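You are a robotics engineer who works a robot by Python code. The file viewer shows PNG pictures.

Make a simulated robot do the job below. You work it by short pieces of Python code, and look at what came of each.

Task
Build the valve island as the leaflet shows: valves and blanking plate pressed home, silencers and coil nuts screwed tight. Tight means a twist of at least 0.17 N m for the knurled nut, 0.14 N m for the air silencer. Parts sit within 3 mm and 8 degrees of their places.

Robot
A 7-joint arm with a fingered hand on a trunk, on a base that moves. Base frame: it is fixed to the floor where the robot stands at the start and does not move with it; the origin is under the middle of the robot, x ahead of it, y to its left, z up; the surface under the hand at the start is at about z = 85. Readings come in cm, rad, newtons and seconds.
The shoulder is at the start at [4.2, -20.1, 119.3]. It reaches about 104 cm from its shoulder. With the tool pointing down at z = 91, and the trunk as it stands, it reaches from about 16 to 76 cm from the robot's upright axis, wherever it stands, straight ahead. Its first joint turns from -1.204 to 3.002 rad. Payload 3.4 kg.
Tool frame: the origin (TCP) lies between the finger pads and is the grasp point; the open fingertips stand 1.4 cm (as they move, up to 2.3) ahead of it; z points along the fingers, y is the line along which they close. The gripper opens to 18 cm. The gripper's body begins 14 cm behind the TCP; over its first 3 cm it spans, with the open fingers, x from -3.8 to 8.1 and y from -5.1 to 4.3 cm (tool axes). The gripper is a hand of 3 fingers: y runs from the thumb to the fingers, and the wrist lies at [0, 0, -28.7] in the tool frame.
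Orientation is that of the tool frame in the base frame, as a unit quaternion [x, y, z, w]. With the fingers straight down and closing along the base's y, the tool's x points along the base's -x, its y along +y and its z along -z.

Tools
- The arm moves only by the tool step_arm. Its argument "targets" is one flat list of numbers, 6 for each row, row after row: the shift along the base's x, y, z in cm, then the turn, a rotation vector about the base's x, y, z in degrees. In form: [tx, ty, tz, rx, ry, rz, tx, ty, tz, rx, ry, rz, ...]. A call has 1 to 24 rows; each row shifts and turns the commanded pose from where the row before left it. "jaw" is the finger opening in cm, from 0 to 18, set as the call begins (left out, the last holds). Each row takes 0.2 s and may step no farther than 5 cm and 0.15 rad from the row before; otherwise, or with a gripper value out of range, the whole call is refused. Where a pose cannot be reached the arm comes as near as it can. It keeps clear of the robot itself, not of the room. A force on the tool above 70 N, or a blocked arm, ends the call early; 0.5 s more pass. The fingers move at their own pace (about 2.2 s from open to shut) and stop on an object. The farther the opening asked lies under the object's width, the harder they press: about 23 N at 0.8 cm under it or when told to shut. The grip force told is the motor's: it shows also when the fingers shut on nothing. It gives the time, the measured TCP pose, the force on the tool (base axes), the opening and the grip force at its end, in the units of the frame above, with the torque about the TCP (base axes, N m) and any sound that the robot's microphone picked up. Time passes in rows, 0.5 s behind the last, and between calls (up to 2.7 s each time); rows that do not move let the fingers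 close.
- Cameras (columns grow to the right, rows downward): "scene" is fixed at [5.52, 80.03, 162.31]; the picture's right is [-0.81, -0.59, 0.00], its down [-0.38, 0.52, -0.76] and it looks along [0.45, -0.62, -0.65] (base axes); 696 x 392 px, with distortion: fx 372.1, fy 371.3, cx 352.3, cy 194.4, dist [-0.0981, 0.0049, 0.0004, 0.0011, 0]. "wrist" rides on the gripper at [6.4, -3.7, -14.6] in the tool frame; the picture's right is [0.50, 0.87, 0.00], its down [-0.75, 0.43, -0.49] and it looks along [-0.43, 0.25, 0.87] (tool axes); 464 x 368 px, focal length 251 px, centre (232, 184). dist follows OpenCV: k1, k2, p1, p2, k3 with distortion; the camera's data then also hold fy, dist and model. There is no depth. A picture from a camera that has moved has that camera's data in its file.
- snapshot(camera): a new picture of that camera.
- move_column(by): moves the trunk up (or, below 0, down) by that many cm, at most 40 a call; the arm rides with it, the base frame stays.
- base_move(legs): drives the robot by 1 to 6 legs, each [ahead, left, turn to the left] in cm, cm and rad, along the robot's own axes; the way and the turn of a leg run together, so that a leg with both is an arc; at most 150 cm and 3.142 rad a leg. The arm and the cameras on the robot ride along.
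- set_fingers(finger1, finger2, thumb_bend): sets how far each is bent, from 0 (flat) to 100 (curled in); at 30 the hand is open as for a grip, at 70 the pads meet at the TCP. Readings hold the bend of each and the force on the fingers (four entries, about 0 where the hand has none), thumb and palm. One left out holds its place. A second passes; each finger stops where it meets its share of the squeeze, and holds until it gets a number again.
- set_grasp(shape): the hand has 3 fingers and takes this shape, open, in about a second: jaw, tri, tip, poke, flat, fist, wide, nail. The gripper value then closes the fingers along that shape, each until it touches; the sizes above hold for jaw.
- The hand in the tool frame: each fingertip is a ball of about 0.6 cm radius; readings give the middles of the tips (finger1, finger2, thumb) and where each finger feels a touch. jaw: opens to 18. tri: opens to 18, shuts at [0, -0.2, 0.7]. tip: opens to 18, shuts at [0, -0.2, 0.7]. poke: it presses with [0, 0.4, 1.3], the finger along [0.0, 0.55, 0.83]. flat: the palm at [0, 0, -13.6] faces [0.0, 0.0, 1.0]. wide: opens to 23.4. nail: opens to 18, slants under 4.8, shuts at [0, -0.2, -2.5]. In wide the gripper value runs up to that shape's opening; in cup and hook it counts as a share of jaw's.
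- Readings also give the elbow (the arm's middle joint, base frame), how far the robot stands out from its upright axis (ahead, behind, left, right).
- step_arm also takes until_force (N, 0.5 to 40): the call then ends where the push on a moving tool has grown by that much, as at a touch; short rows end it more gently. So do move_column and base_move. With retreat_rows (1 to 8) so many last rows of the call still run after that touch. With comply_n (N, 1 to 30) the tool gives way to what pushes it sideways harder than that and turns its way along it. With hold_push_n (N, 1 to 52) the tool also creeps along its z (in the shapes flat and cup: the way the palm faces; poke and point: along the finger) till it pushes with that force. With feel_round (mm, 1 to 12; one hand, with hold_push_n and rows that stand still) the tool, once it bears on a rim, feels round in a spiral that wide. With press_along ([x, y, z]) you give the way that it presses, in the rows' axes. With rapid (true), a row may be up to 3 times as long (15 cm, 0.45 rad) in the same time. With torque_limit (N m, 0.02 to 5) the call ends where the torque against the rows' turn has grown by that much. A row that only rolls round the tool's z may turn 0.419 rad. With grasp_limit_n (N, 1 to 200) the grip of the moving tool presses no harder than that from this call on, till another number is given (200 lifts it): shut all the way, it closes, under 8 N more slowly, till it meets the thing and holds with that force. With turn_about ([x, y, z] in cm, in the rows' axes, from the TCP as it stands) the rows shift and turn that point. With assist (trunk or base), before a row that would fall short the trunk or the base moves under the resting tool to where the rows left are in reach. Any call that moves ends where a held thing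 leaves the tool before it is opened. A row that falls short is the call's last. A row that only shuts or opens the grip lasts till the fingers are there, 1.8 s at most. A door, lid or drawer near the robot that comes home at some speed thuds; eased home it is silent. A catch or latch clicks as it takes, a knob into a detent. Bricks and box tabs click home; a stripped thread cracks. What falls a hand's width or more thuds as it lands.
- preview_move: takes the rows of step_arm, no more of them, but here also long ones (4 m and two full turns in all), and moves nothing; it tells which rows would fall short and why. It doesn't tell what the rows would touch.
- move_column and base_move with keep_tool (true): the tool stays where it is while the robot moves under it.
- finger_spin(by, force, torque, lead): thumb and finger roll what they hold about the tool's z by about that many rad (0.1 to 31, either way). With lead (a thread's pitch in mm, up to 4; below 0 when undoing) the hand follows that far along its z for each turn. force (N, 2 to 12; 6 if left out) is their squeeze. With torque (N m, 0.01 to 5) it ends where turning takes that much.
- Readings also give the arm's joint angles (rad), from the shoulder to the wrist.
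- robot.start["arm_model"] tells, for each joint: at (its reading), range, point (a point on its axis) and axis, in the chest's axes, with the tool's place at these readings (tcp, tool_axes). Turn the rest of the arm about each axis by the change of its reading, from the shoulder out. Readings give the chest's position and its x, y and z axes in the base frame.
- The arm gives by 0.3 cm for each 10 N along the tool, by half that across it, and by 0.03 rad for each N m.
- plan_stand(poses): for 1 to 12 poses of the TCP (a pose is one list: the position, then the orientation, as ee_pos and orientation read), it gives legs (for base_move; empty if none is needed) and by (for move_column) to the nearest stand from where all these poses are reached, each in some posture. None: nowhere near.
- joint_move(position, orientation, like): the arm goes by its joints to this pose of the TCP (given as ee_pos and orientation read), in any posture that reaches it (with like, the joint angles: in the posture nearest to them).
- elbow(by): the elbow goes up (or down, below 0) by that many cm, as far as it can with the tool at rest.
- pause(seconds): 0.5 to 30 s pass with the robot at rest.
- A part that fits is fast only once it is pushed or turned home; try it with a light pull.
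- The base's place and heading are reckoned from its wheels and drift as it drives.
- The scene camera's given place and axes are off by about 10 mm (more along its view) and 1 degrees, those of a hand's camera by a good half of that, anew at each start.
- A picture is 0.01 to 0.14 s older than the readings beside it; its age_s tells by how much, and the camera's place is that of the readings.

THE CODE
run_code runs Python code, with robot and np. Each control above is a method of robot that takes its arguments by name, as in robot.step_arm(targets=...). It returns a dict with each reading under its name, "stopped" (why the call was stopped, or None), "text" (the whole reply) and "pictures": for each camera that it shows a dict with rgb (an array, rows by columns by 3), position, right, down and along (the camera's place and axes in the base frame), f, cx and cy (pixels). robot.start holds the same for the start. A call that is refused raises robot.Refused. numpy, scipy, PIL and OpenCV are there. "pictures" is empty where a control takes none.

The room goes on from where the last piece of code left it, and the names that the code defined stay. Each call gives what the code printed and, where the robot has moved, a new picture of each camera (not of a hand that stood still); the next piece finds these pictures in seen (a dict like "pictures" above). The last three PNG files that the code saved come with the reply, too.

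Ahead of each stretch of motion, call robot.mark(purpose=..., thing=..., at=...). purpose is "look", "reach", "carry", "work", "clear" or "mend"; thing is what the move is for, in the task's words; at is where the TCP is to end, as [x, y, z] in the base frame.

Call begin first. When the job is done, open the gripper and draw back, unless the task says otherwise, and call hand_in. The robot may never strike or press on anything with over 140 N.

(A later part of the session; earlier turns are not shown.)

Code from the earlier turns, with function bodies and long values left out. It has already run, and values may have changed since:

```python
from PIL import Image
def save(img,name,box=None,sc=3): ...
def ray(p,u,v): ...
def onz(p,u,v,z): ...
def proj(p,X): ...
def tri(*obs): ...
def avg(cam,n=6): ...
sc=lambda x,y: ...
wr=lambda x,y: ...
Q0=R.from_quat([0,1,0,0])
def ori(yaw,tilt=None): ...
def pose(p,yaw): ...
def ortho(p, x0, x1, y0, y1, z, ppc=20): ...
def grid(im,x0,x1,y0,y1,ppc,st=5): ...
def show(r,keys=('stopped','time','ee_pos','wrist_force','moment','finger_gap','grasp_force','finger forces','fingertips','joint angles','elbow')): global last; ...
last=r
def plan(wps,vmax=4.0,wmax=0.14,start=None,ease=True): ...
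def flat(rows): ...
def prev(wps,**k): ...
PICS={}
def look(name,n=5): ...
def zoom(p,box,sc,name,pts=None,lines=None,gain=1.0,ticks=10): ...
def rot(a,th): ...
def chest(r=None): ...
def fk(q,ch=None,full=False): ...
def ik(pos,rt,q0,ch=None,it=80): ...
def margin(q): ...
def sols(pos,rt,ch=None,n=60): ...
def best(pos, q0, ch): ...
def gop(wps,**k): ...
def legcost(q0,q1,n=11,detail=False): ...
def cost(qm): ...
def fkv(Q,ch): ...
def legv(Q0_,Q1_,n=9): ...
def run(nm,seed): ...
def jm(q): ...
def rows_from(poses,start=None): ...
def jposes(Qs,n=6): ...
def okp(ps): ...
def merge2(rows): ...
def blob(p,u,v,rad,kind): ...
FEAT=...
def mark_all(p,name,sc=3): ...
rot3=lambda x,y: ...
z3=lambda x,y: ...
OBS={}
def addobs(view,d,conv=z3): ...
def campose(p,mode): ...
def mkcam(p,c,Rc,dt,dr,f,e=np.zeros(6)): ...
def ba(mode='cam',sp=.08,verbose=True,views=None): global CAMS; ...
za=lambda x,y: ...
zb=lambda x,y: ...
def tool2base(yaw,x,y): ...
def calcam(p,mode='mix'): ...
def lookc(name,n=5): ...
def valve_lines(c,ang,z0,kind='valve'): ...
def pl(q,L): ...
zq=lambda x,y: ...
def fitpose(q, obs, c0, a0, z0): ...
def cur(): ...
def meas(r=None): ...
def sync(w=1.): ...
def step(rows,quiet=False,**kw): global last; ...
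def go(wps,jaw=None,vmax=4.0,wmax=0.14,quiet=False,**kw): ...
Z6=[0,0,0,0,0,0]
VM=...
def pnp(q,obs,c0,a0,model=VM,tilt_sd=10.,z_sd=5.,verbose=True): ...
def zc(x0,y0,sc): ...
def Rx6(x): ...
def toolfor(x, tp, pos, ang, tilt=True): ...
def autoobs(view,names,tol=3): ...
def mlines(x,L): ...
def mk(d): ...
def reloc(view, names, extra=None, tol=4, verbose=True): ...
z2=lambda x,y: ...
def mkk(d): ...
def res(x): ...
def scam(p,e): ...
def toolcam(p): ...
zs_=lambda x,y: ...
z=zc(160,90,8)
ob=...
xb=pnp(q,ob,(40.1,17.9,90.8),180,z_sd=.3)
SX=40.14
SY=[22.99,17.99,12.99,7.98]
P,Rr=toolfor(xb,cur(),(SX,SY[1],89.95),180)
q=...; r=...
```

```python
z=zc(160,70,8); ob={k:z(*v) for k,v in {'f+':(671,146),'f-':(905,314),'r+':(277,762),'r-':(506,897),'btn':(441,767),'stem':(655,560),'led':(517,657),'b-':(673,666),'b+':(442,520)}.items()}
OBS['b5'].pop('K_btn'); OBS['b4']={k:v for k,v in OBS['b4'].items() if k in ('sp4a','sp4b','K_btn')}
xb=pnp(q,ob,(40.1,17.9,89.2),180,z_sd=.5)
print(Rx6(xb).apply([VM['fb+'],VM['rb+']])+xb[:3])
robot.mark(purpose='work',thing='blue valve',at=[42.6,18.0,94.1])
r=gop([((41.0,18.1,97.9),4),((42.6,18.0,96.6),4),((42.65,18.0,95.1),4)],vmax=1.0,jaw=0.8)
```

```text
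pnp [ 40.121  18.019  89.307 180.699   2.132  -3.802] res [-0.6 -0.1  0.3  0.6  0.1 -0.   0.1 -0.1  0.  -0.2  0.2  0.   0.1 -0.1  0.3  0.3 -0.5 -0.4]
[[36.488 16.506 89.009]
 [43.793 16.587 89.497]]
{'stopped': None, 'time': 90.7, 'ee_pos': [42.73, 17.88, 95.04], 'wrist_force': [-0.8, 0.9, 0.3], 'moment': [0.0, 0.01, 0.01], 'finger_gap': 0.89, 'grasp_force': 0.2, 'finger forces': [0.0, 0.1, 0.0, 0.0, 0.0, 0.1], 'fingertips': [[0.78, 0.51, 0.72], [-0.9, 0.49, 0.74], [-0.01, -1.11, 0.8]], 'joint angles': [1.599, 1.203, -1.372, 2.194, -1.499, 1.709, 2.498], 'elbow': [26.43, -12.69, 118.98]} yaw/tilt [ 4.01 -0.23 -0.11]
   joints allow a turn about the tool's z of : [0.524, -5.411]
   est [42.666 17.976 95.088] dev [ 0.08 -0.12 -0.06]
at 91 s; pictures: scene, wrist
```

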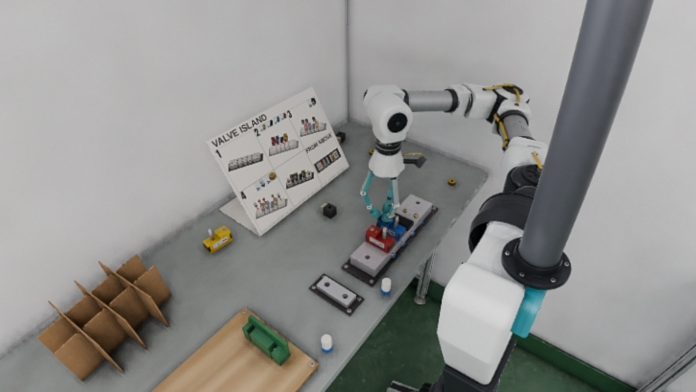

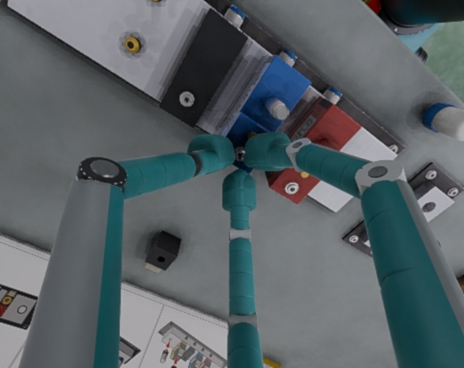

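```python
r=step([Z6]*12,hold_push_n=22,press_along=[0,0,-1])
q=lookc('b6'); q=reloc('b6',['holeL','sp4b','K_btn','R_btn']); zoom(q,(190,40,340,190),8,'b.png',gain=1.3,pts=proj(q,Rx6([0,0,0,180,0,0]).apply(list(VM.values()))+[SX,SY[1],88.95]))
```

```text
{'stopped': None, 'time': 93.7, 'ee_pos': [42.93, 17.89, 93.73], 'wrist_force': [2.3, -4.6, 23.1], 'moment': [-0.19, 0.0, 0.01], 'finger_gap': 1.08, 'grasp_force': 8.6, 'finger forces': [0.1, 0.0, 0.0, 0.1, 21.7, 0.1], 'fingertips': [[0.34, 0.13, 0.5], [-0.45, 0.09, 0.47], [-0.01, -0.74, 0.47]], 'joint angles': [1.571, 1.206, -1.381, 2.196, -1.534, 1.686, 2.496], 'elbow': [26.12, -13.1, 118.59]} yaw/tilt [ 3.78 -0.69 -0.09]
   mean force : [1.67, -2.61, 16.05]
   touch : [None, None, [0.21, -0.76, 0.98]]
   joints allow a turn about the tool's z of : [0.524, -5.411]
   est [42.93 17.89 93.73] dev [ 0.264 -0.086 -1.358]
miss b6 holeL [347.645 180.256] (np.float64(355.16569979639314), np.float64(179.91672161107826))
reloc [ 0.068 -0.038 -0.025] [-0.003 -0.012 -0.026] {'sp4b': [0.1, -0.0], 'K_btn': [-0.1, 0.0], 'R_btn': [-0.0, 0.0]}
at 94 s; pictures: scene, wrist, b.png
```

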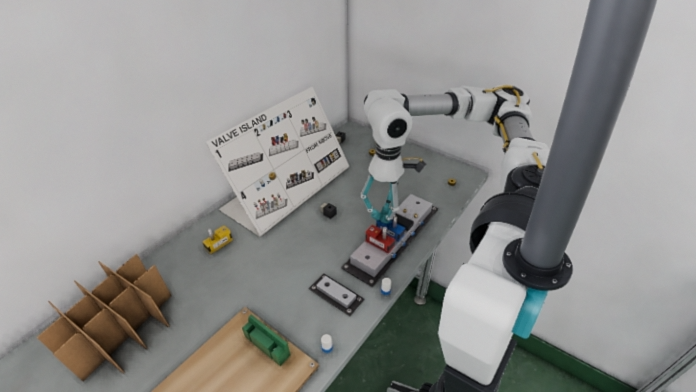

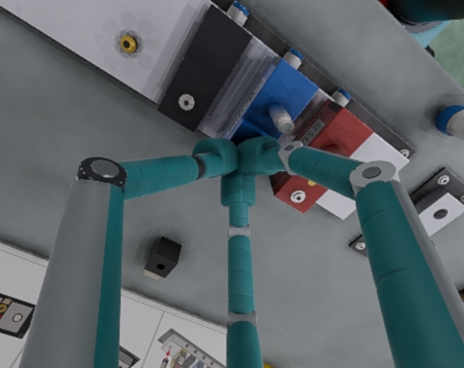

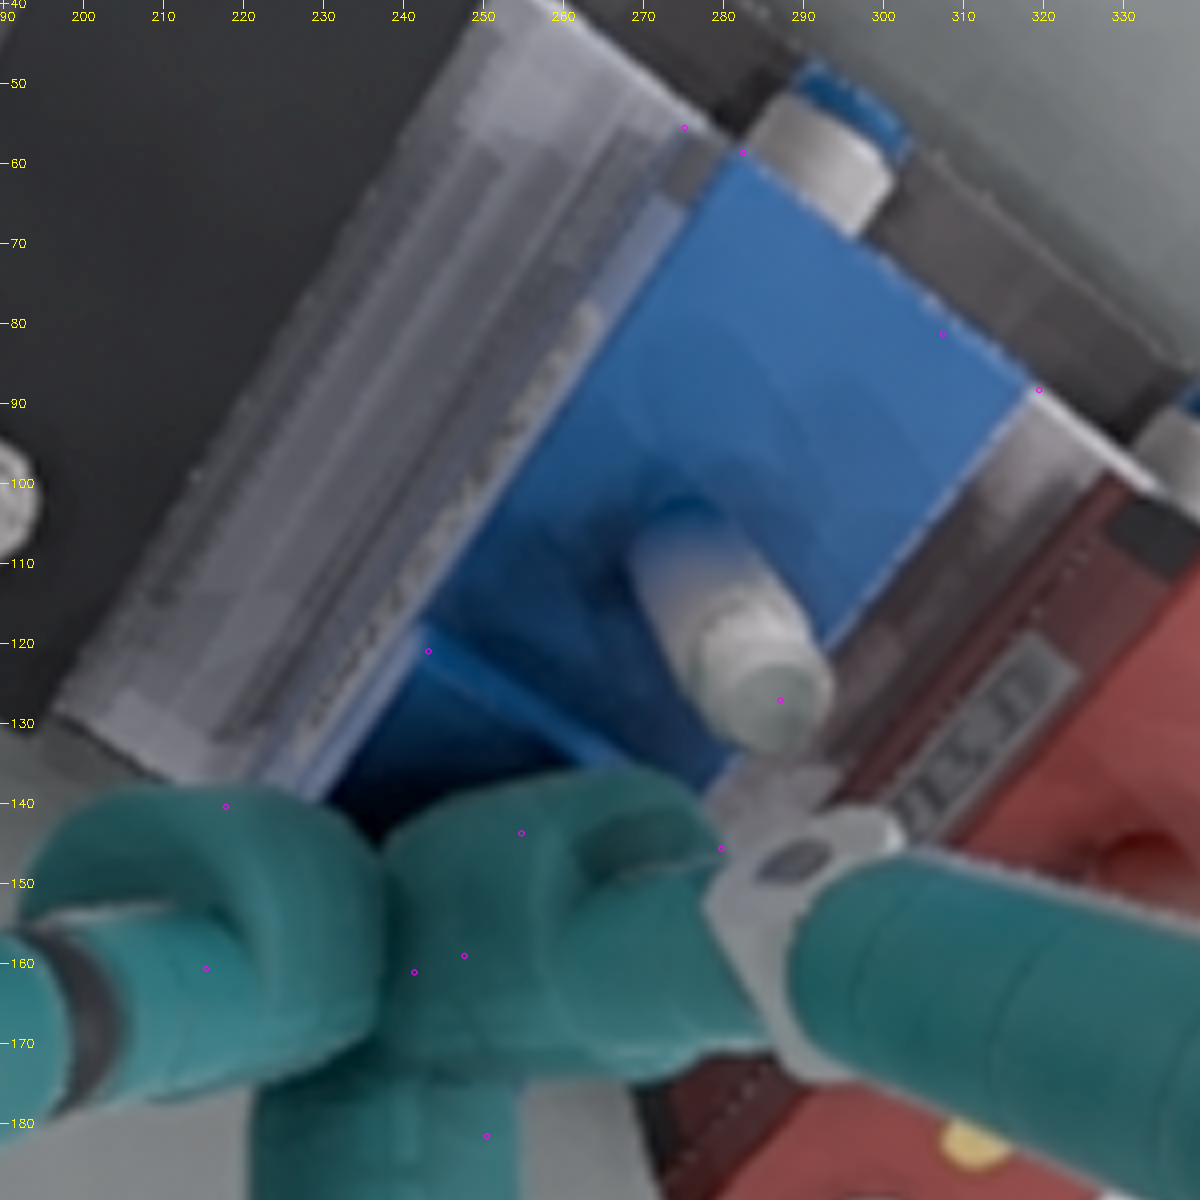

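```python
robot.mark(purpose='clear',thing='blue valve',at=[43,18,98.5])
r=step([[0,0,.7,0,0,0],[0,0,1.2,0,0,0],[0,0,1.6,0,0,0]],quiet=True); sync(1.)
r=go([((43,18,98.5),4)],jaw=7)
q=lookc('b7'); q=reloc('b7',['holeL','holeR','sp4a','sp4b','R_btn','K_btn']); zoom(q,(180,30,330,180),8,'b.png',gain=1.3,pts=proj(q,Rx6([0,0,0,180,0,0]).apply(list(VM.values()))+[SX,SY[1],88.95]))
```

```text
{'stopped': None, 'time': 96.4, 'ee_pos': [42.82, 18.0, 98.34], 'wrist_force': [-0.3, 0.2, -1.4], 'moment': [-0.02, 0.01, -0.01], 'finger_gap': 6.84, 'grasp_force': 0.0, 'finger forces': [0.1, 0.0, 0.1, 0.0, 0.0, 0.0], 'fingertips': [[3.67, 2.01, 0.69], [-3.56, 2.19, 0.77], [0.0, -4.06, 0.84]], 'joint angles': [1.63, 1.178, -1.311, 2.171, -1.436, 1.782, 2.513], 'elbow': [26.91, -12.18, 119.68]} yaw/tilt [ 3.78  0.22 -0.24]
   joints allow a turn about the tool's z of : [0.524, -5.411]
   est [42.964 18.    98.468] dev [-0.18  0.   -0.16]
reloc [-0.041  0.041  0.006] [-0.095 -0.009  0.179] {'holeL': [-0.1, -0.1], 'holeR': [-2.3, 0.0], 'sp4a': [-0.1, 1.4], 'sp4b': [0.6, -0.3], 'R_btn': [0.2, -0.2], 'K_btn': [0.4, -0.2]}
at 96 s; pictures: scene, wrist, b.png
```

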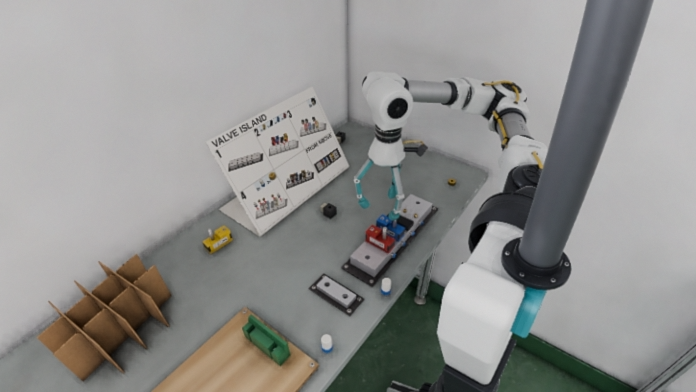

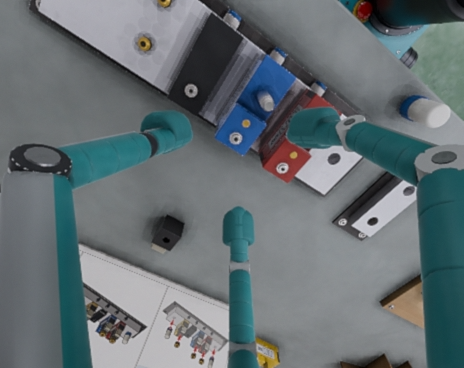

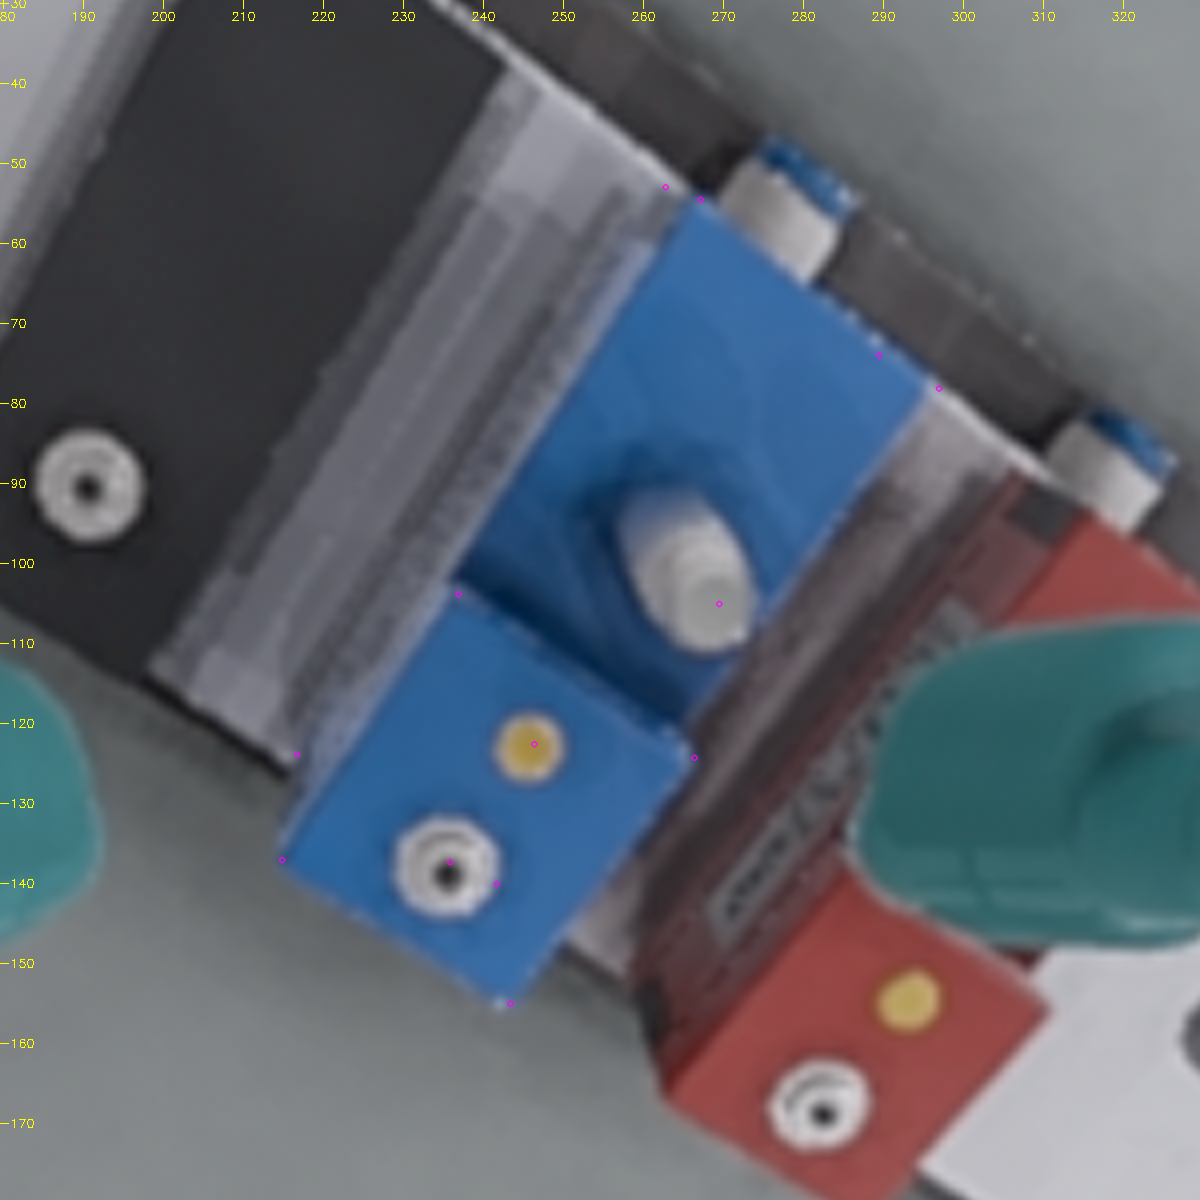

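```python
for k in ('holeR','sp4a'): OBS['b7'].pop(k,None)
YC=np.array([77.78,47.52]); YA=84.4
def yawpath(wps):
    # wps: (pos, yaw) with yaw unwrapped; splits big turns
    out=[]; p0=cur()[0]; y0=YAW
    for p_,y_ in wps:
        n=int(np.ceil(abs(y_-y0)/120))
        for i in range(1,n): out.append((p0+(np.array(p_)-p0)*i/n,y0+(y_-y0)*i/n))
        out.append((p_,y_)); p0=np.array(p_); y0=y_
    return out
YAW=4
for yc in (0.6,1.0):
    g=YC+tool2base(YA+180,0,yc); print(g)
    ps=[(p_,ori(y_)) for p_,y_ in yawpath([((55,35,101),140),((72,47,99),YA+180),((g[0],g[1],94),YA+180),((g[0],g[1],87.6),YA+180)])]
    print(robot.preview_move(targets=flat(rows_from(ps)))['text'])
    q_,e,el=ik((g[0],g[1],87.6),ori(YA+180),[1.6,0,-1.6,.5,-1.6,1.5,-2.5],chest()); print(q_,e,el)
print(last['robot x, y, heading'],last['chest position'])
```

```text
[78.377 47.461]
every row is in reach
fingertips at the last pose, as now bent (base frame): [[80.7, 50.9, 86.8], [80.1, 43.7, 86.8], [74.3, 47.9, 86.7]]
[ 1.605 -0.169 -1.582  0.204 -1.576  1.533 -2.668] 3.146361242537902e-05 [ 46.622  31.257 117.68 ]
[78.775 47.422]
every row is in reach
fingertips at the last pose, as now bent (base frame): [[81.1, 50.8, 86.8], [80.5, 43.7, 86.8], [74.7, 47.8, 86.7]]
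[ 1.604 -0.227 -1.581  0.079 -1.575  1.533 -2.736] 7.67257881652957e-05 [ 45.999  33.391 117.686]
[5.33, 42.06, 0.002] [7.55, 41.34, 119.29]
at 96 s; pictures: scene, wrist
```

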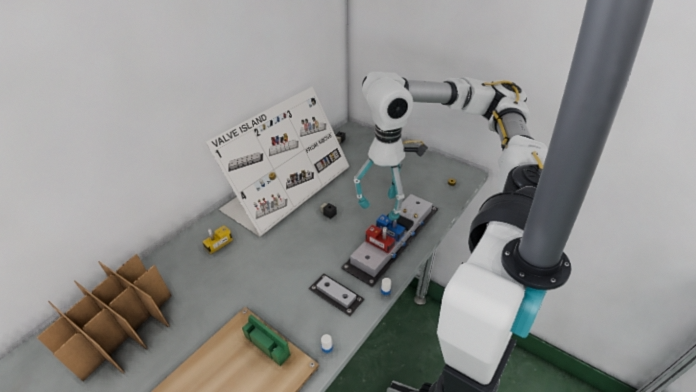

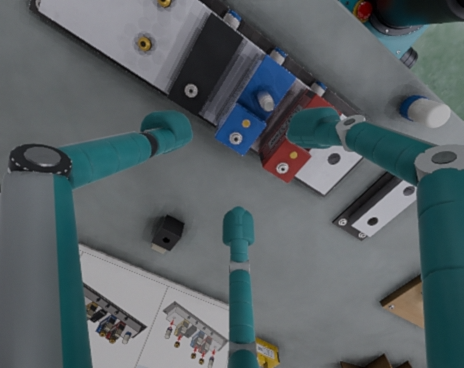

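```python
g=YC+tool2base(YA+180,0,0.8); RY=ori(YA+180,[0,-3.5,0]); print(g)
robot.mark(purpose='reach',thing='yellow valve',at=[g[0],g[1],87.7])
wps=[((48,25,100.5),70),((56,37,101),150),((66,47,100),225),((76.5,48.2,97),RY),((g[0],g[1],94.5),RY),((g[0],g[1],92),RY)]
rows=plan(wps,vmax=4.5,wmax=.27); print(len(rows))
t=robot.preview_move(targets=flat(rows))['text']; print(t)
if t.startswith('every') and len(rows)<=24:
    r=step(rows,rapid=True,jaw=6.2)
    q=lookc('y1'); t,rt=cur()
    zoom(q,(130,60,340,260),6,'a.png',pts=proj(q,np.vstack([Rx6([0,0,0,YA,0,0]).apply(list(VM.values()))+[*YC,85.35],t])),gain=1.2)
```

```text
[78.576 47.442]
20
every row is in reach
fingertips at the last pose, as now bent (base frame): [[80.9, 50.9, 91.4], [80.3, 43.7, 91.3], [74.5, 47.9, 90.9]]
{'stopped': None, 'time': 101.6, 'ee_pos': [78.47, 47.56, 91.95], 'wrist_force': [-0.2, 0.1, 0.0], 'moment': [0.02, 0.02, 0.04], 'finger_gap': 6.32, 'grasp_force': 0.0, 'finger forces': [0.1, 0.1, 0.0, 0.0, 0.1, 0.0], 'fingertips': [[3.35, 1.9, 0.77], [-3.22, 1.84, 0.71], [-0.03, -3.84, 0.78]], 'joint angles': [1.662, -0.033, -1.506, 0.511, -1.656, 1.564, -2.498], 'elbow': [47.34, 26.53, 119.78]} yaw/tilt [-95.52  -3.48  -0.25]
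   joints allow a turn about the tool's z of : [5.411, -0.349]
   est [78.555 47.466 91.99 ] dev [-0.106  0.118 -0.05 ]
at 102 s; pictures: scene, wrist, a.png
```

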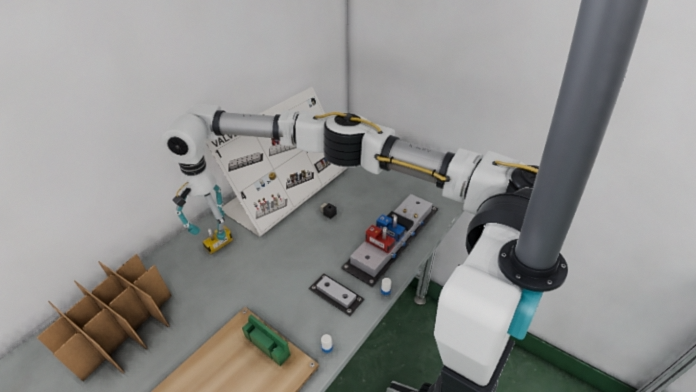

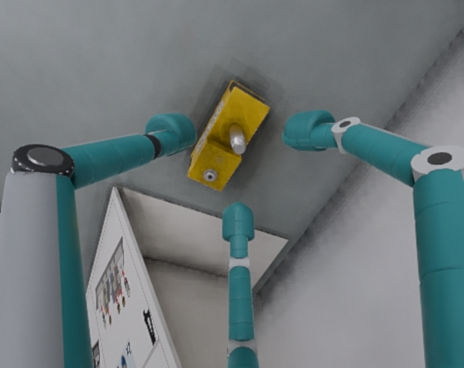

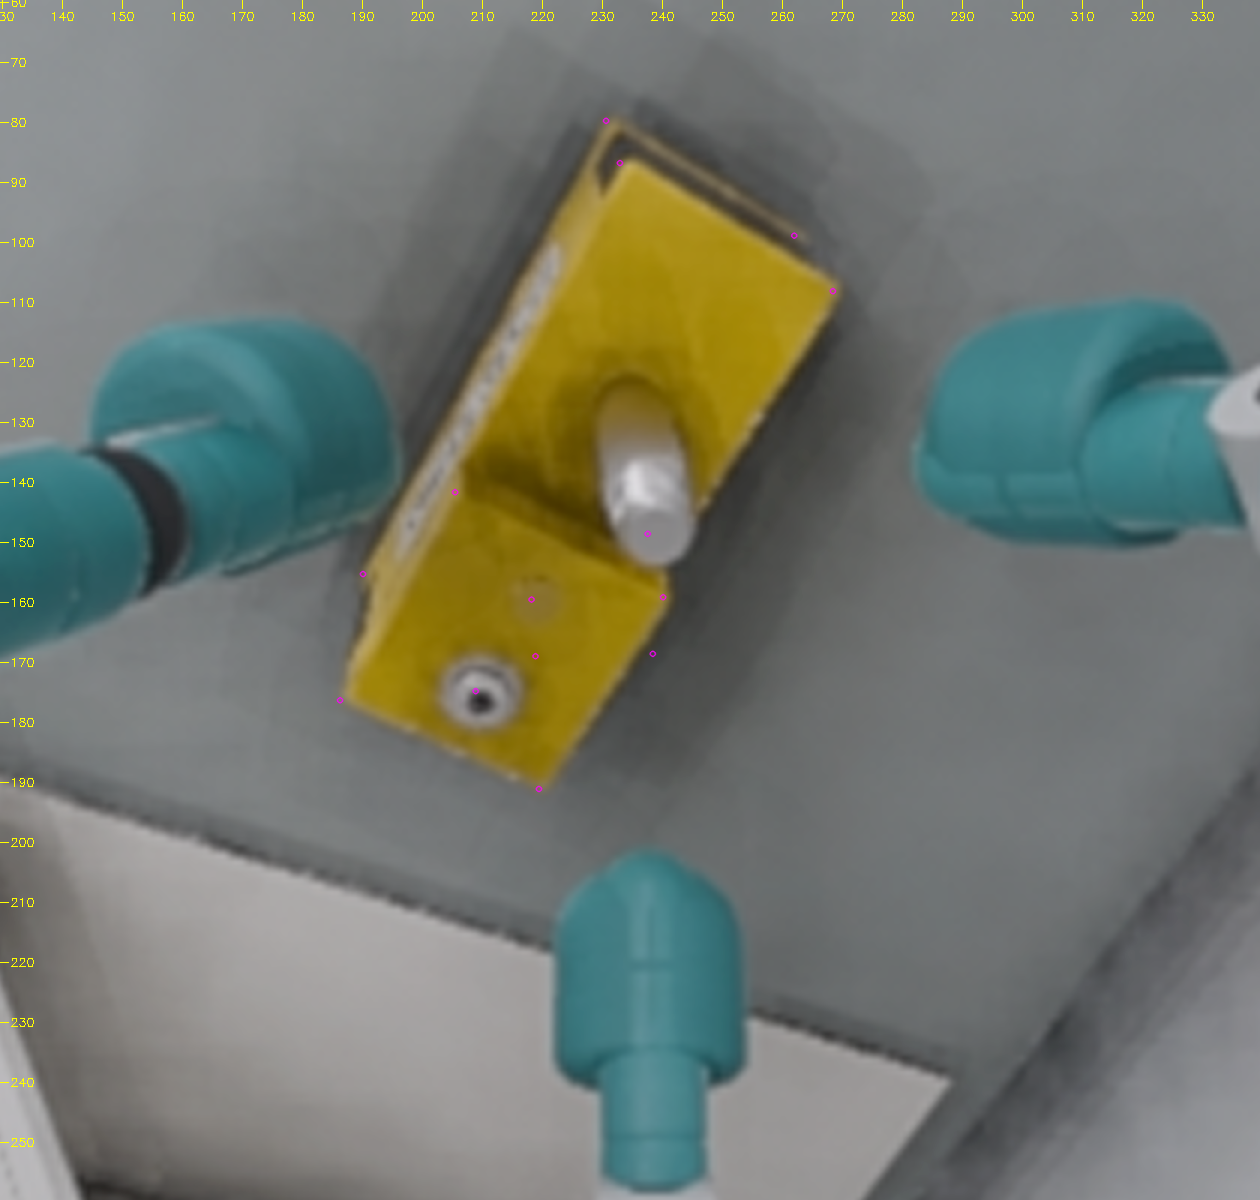

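```python
r=go([((g[0]+.08,g[1]+.3,87.85),RY)],vmax=1.1,quiet=True)
r=step([Z6]*4,jaw=0)
if r['grasp_force']<18: r=robot.pause(seconds=.5); show(r)
q=lookc('y2'); zoom(q,(160,80,310,230),8,'a.png',gain=1.2)
```

```text
{'stopped': None, 'time': 105.1, 'ee_pos': [78.66, 47.74, 87.67], 'wrist_force': [0.8, -0.3, -0.4], 'moment': [-0.06, -0.03, 0.0], 'finger_gap': 3.35, 'grasp_force': 23.3, 'finger forces': [17.8, 16.8, 0.0, 0.0, 26.3, 0.0], 'fingertips': [[0.27, 0.9, 0.33], [-0.55, 0.96, 0.24], [0.0, -2.68, 0.63]], 'joint angles': [1.606, -0.047, -1.524, 0.489, -1.67, 1.506, -2.506], 'elbow': [47.77, 26.79, 117.62]} yaw/tilt [-95.52  -3.48  -0.25]
   mean force : [0.23, 0.06, 0.07]
   touch : [[0.17, 0.68, 0.5], [-0.42, 0.68, 0.4], [-0.02, -2.36, 0.58]]
   joints allow a turn about the tool's z of : [5.411, -0.349]
   est [78.656 47.727 87.812] dev [ 0.005  0.016 -0.178]
at 105 s; pictures: scene, wrist, a.png
```

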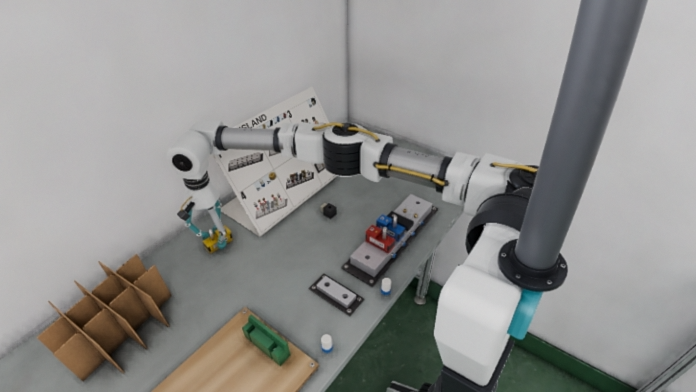

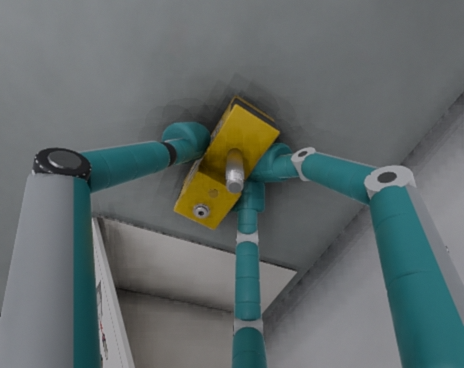

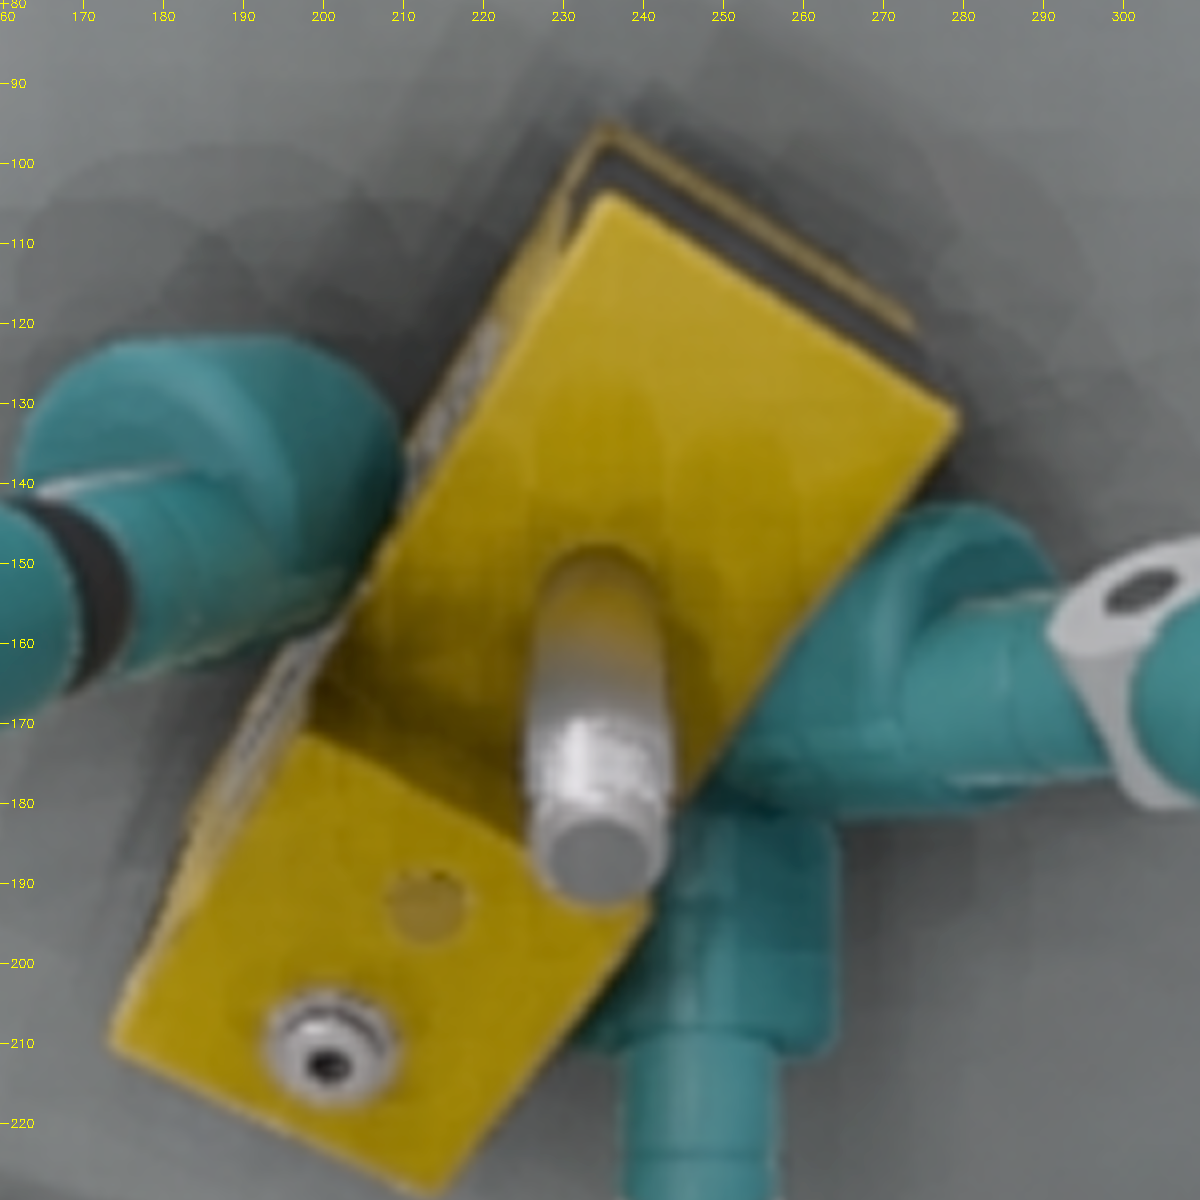

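```python
z=zc(160,80,8); oy={k:z(*v) for k,v in {'fb+':(606,120),'f+':(606,191),'f-':(964,415),'r+':(104,1046),'r-':(435,1203),'btn':(332,1047),'stem':(601,863),'led':(427,906),'b+':(303,731),'b-':(653,917)}.items()}
xy=pnp(q,oy,(77.8,47.5,85.4),84,z_sd=.3)
P,Rr=toolfor(xy,PICS['y2']['tcp'],(SX,SY[3],90.8),180); print(P,(Rr*Q0.inv()).as_euler('zyx',degrees=True))
robot.mark(purpose='carry',thing='yellow valve',at=list(map(float,P)))
c=cur()[0]
wps=[(c+[-.3,.2,2.5],None),((68,48,96),240),((58,38,99),165),((51,21,98.5),80),((44.5,9,96),12),((P[0]+.3,P[1],P[2]+1),Rr),(P,Rr)]
rows=plan(wps,vmax=4.3,wmax=.26); print(len(rows))
t=robot.preview_move(targets=flat(merge2(rows)))['text']; print(t)
if t.startswith('every'):
    r=step(rows[:24],rapid=True)
    if len(rows)>24 and not r['stopped']: r=step(rows[24:],rapid=True)
    q=lookc('y3'); zoom(q,(0,0,464,368),3,'a.png',ticks=20,pts=proj(q,[FEAT[k][0] for k in FEAT if k[:2] in('sp','ho','m_','sm','cL','cR','R_','K_')]))
    zoom(q,(160,85,310,235),8,'b.png',gain=1.2)
```

```text
pnp [77.89  47.64  85.686 82.848 -0.282 -4.386] res [-0.2 -0.6  0.   0.2  0.1  0.7  0.4  0.3 -0.   0.2 -0.   0.  -0.1 -0.3  0.1  0.2 -0.  -0.3 -0.2 -0.4]
[39.948  8.89  92.862] [ 1.578  0.079 -0.911]
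22
every row is in reach
fingertips at the last pose, as now bent (base frame): [[39.6, 9.9, 92.5], [40.4, 9.9, 92.5], [40.0, 6.2, 92.3]]
{'stopped': None, 'time': 110.8, 'ee_pos': [40.03, 8.78, 92.73], 'wrist_force': [-0.3, -0.1, -2.0], 'moment': [0.03, 0.03, 0.01], 'finger_gap': 3.36, 'grasp_force': 22.9, 'finger forces': [17.8, 16.6, 0.0, 0.1, 30.8, 0.0], 'fingertips': [[0.29, 0.63, 0.41], [-0.57, 0.59, 0.38], [-0.04, -3.07, 0.62]], 'joint angles': [1.548, 1.492, -1.4, 2.215, -1.543, 1.651, 2.264], 'elbow': [15.74, -15.85, 119.21]} yaw/tilt [ 1.83  0.1  -0.69]
   touch : [[0.3, 0.3, 0.58], [-0.62, 0.26, 0.52], [0.0, -2.74, 0.59]]
   joints allow a turn about the tool's z of : [0.698, -5.236]
   est [39.965  8.868 92.836] dev [ 0.082 -0.11  -0.132]
at 111 s; pictures: scene, wrist, a.png, b.png
```

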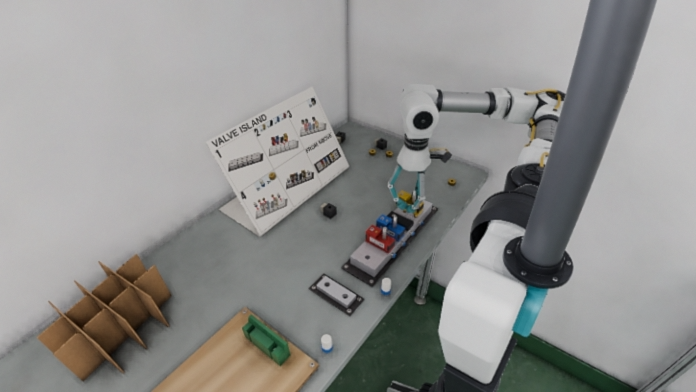

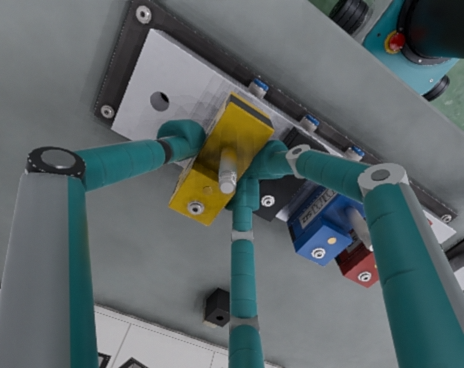

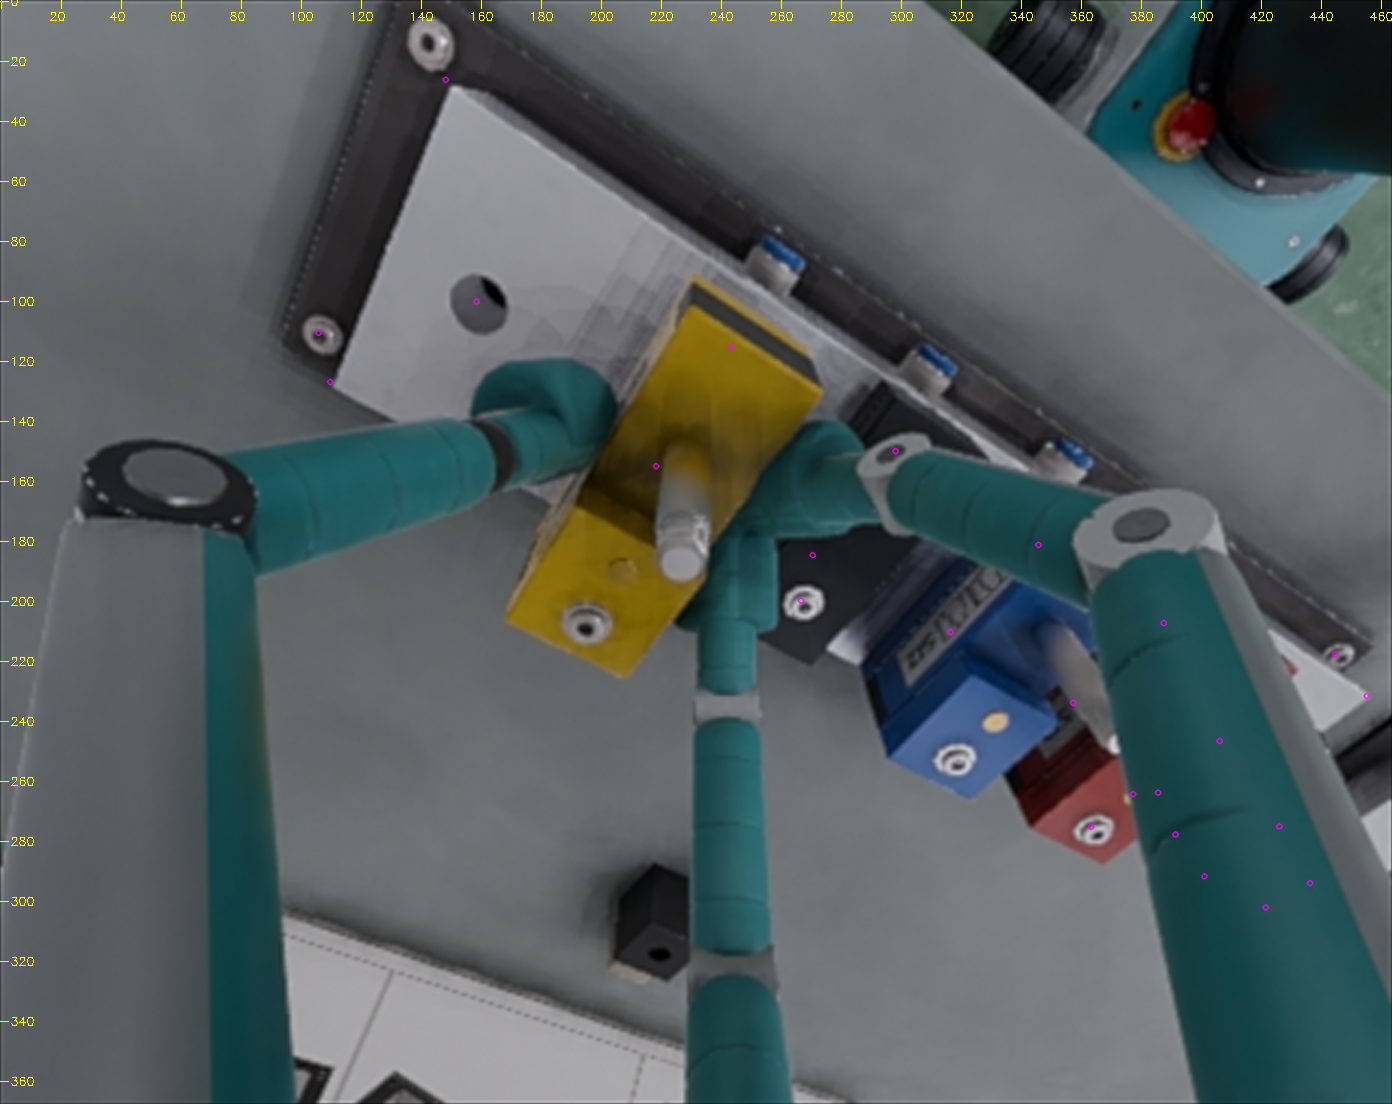

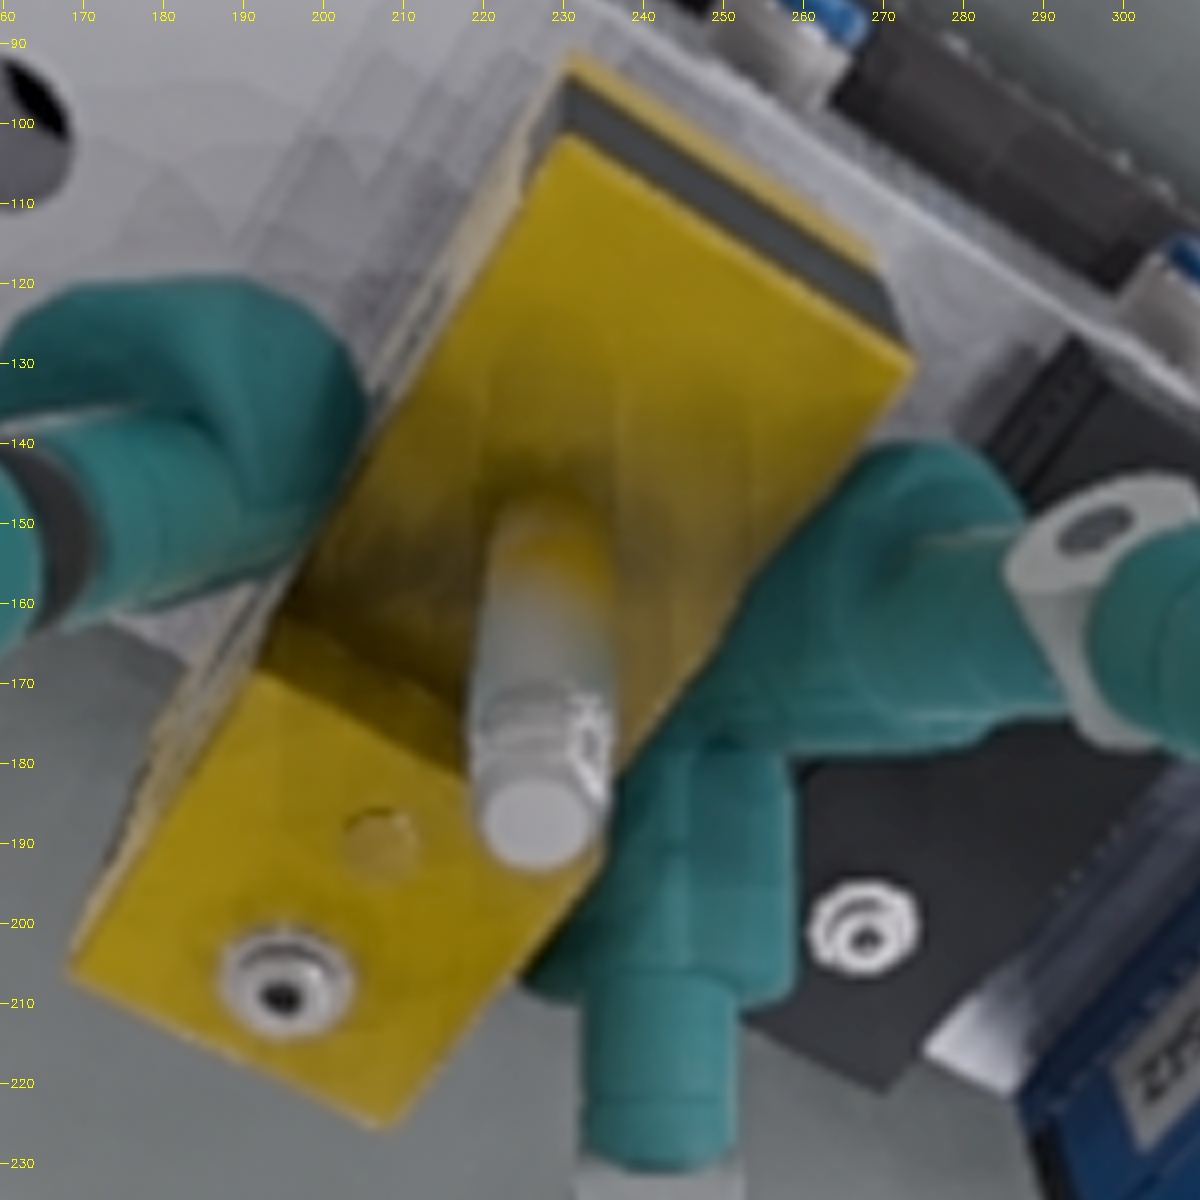

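```python
q=reloc('y3',['holeR','m_s3','K_btn','R_btn','c1'],extra={'cRB':z3(333,386),'cRF':z3(452,85),'cLF':z3(1370,697)})
z=zc(160,85,8); oy={k:z(*v) for k,v in {'fb+':(570,49),'f+':(570,134),'f-':(919,366),'r+':(63,972),'r-':(390,1133),'btn':(286,981),'stem':(536,824),'led':(382,844),'b+':(259,670),'b-':(604,857),'fb-':(870,249)}.items()}
xy=pnp(q,oy,(SX,SY[3],90.8),180,z_sd=.3)
print('blue btn',tri((CAMS['y3'],*blob(q,*z3(956,760),6.5,'white')),(CAMS['b7'],*zc(180,30,8)(448,867))))
P,Rr=toolfor(xy,cur(),(SX,SY[3],89.95),180); print(P,(Rr*Q0.inv()).as_euler('zyx',degrees=True))
if np.linalg.norm(P-cur()[0])<1.5:
    robot.mark(purpose='carry',thing='yellow valve',at=list(map(float,P)))
    r=step(plan([(P,Rr)],vmax=.4,ease=False),quiet=True)
    robot.mark(purpose='work',thing='yellow valve',at=list(map(float,P-[0,0,1.1])))
    r=step([Z6]*14,hold_push_n=22,press_along=[0,0,-1])
    print('bottom z',meas()[0][2]-(P[2]-89.95))
    q=lookc('y4'); q=reloc('y4',['holeR','m_s3','K_btn','R_btn']); zoom(q,(160,85,310,235),8,'b.png',gain=1.2,pts=proj(q,Rx6([0,0,0,180,0,0]).apply(list(VM.values()))+[SX,SY[3],88.95]))
```

```text
reloc [-0.013 -0.103 -0.021] [-0.037  0.029 -0.03 ] {'holeR': [0.2, 0.1], 'm_s3': [0.2, 0.4], 'K_btn': [0.1, 0.3], 'R_btn': [-0.1, -0.2], 'c1': [0.1, 0.0], 'cRB': [0.2, -0.3], 'cRF': [-0.8, -0.4], 'cLF': [-0.2, 0.3]}
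pnp [ 40.19    7.497  90.628 179.383  -0.725   2.393] res [ 0.1 -0.3 -0.8  0.4  0.3  0.5  0.1  0.6 -0.2 -0.2  0.  -0.3  0.5 -0.4 -0.1  0.2 -0.3 -0.2 -0.2 -0.3  0.6  0. ]
blue btn (array([42.885, 18.011, 92.812]), [0.0, 0.0])
[39.808  9.319 92.163] [ 2.226 -2.31  -0.117]
{'stopped': None, 'time': 115.4, 'ee_pos': [39.8, 9.2, 90.9], 'wrist_force': [-2.7, -4.1, 19.1], 'moment': [-0.23, -0.01, -0.02], 'finger_gap': 3.46, 'grasp_force': 22.6, 'finger forces': [0.0, 0.1, 0.1, 0.0, 27.4, 0.0], 'fingertips': [[0.1, 0.6, 0.27], [-0.47, 0.73, 0.34], [0.03, -2.95, 0.65]], 'joint angles': [1.506, 1.517, -1.414, 2.253, -1.602, 1.573, 2.271], 'elbow': [14.62, -16.48, 119.16]} yaw/tilt [ 2.16 -2.42 -0.64]
   mean force : [-2.67, -1.66, 13.69]
   touch : [None, None, [-0.03, -2.69, 0.6]]
   joints allow a turn about the tool's z of : [0.698, -5.236]
   heard : snap
   est [39.8  9.2 90.9] dev [-0.039 -0.109 -1.255]
bottom z 88.68668612623571
reloc [-0.033 -0.093 -0.084] [-0.09  -0.003  0.019] {'holeR': [0.0, -0.3], 'm_s3': [-0.1, 0.2], 'K_btn': [0.0, 0.2], 'R_btn': [-0.0, -0.2]}
at 115 s; pictures: scene, wrist, b.png
```

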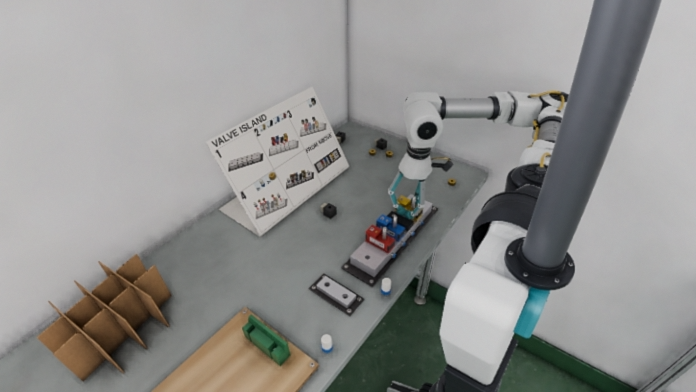

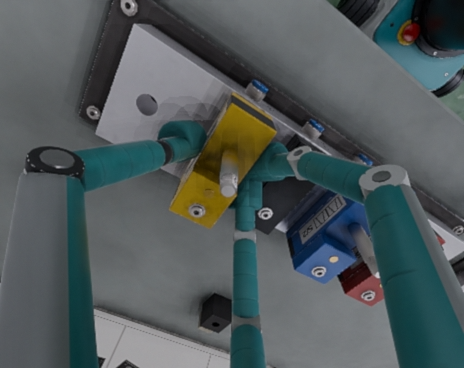

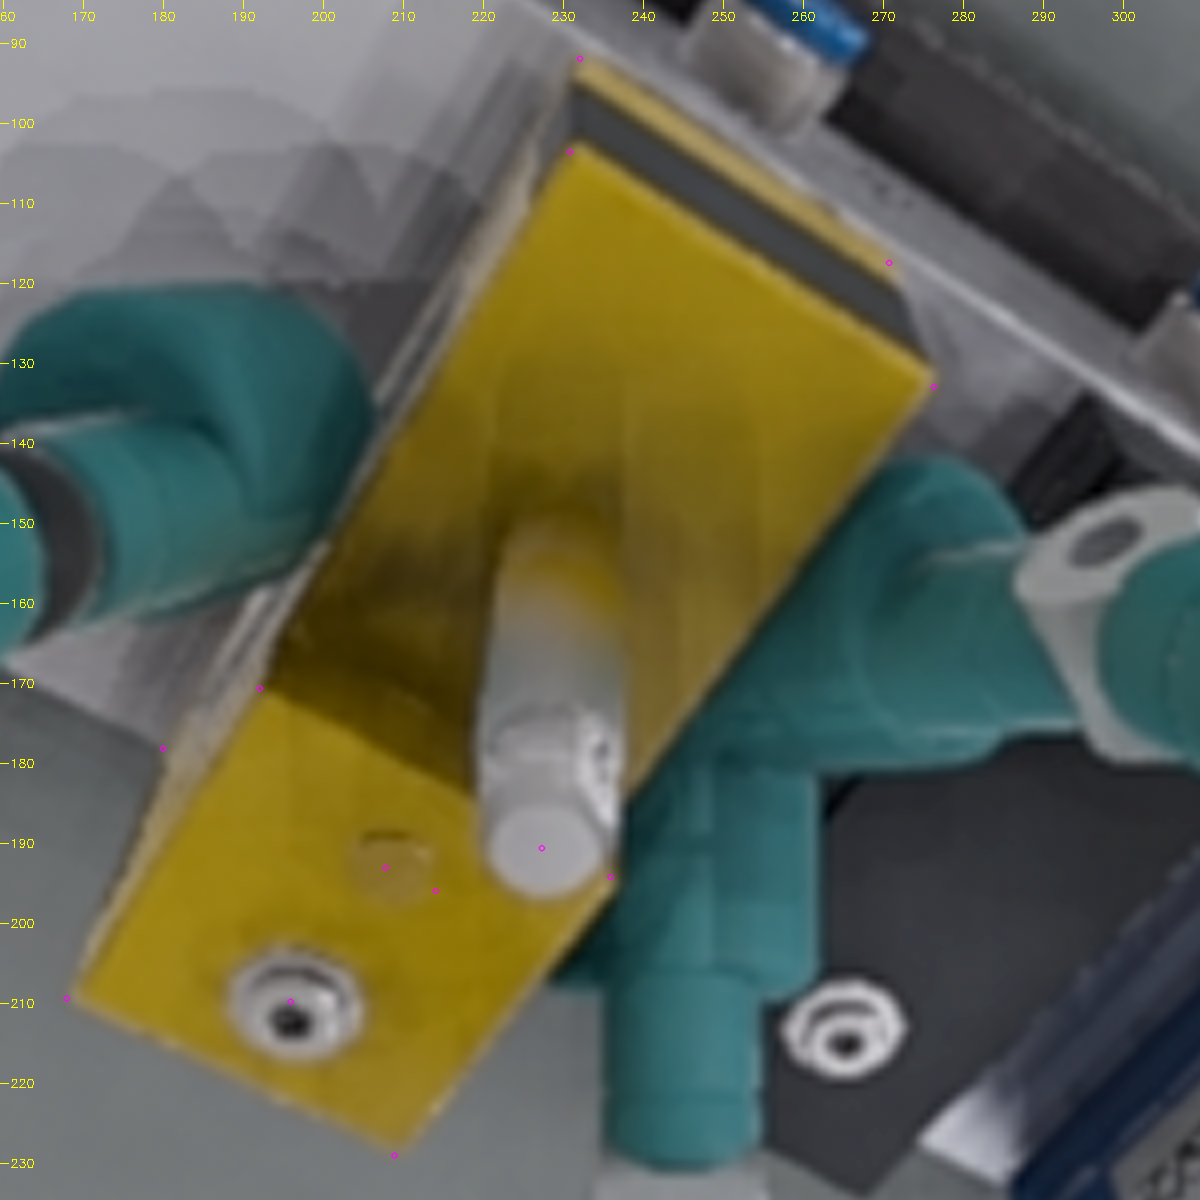

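```python
r=step([[0,0,.31,0,0,0]]*4+[Z6]*2); sync(1.)
ims=[]
for v in ('leaf','red1','red2','red3b','b3','b7'):
    u,w=proj(CAMS[v],[60.9,19.2,87.2])[0]; b=(int(u)-42,int(w)-42,int(u)+42,int(w)+42); print(v,b)
    ims.append(zoom(CAMS[v],b,6,None,gain=2.0))
Image.fromarray(np.vstack([np.hstack(ims[:3]),np.hstack(ims[3:])])).save('a.png')
```

```text
{'stopped': None, 'time': 116.7, 'ee_pos': [39.75, 9.15, 91.18], 'wrist_force': [-0.6, -4.7, -5.3], 'moment': [-0.08, 0.03, 0.02], 'finger_gap': 3.39, 'grasp_force': 23.1, 'finger forces': [0.0, 0.1, 0.0, 0.1, 25.3, 0.0], 'fingertips': [[0.29, 0.76, 0.46], [-0.47, 0.66, 0.39], [0.03, -2.95, 0.65]], 'joint angles': [1.508, 1.524, -1.405, 2.258, -1.59, 1.573, 2.271], 'elbow': [14.32, -16.38, 119.39]} yaw/tilt [ 2.06 -2.29 -0.07]
   mean force : [-0.94, -3.83, -5.72]
   touch : [None, None, [0.07, -2.64, 0.61]]
   joints allow a turn about the tool's z of : [0.698, -5.236]
   est [39.75  9.15 91.18] dev [-0.05 -0.05 -0.96]
leaf (281, 27, 365, 111)
red1 (219, 53, 303, 137)
red2 (248, 7, 332, 91)
red3b (279, 11, 363, 95)
b3 (107, 218, 191, 302)
b7 (123, 194, 207, 278)
at 117 s; pictures: scene, wrist, a.png
```

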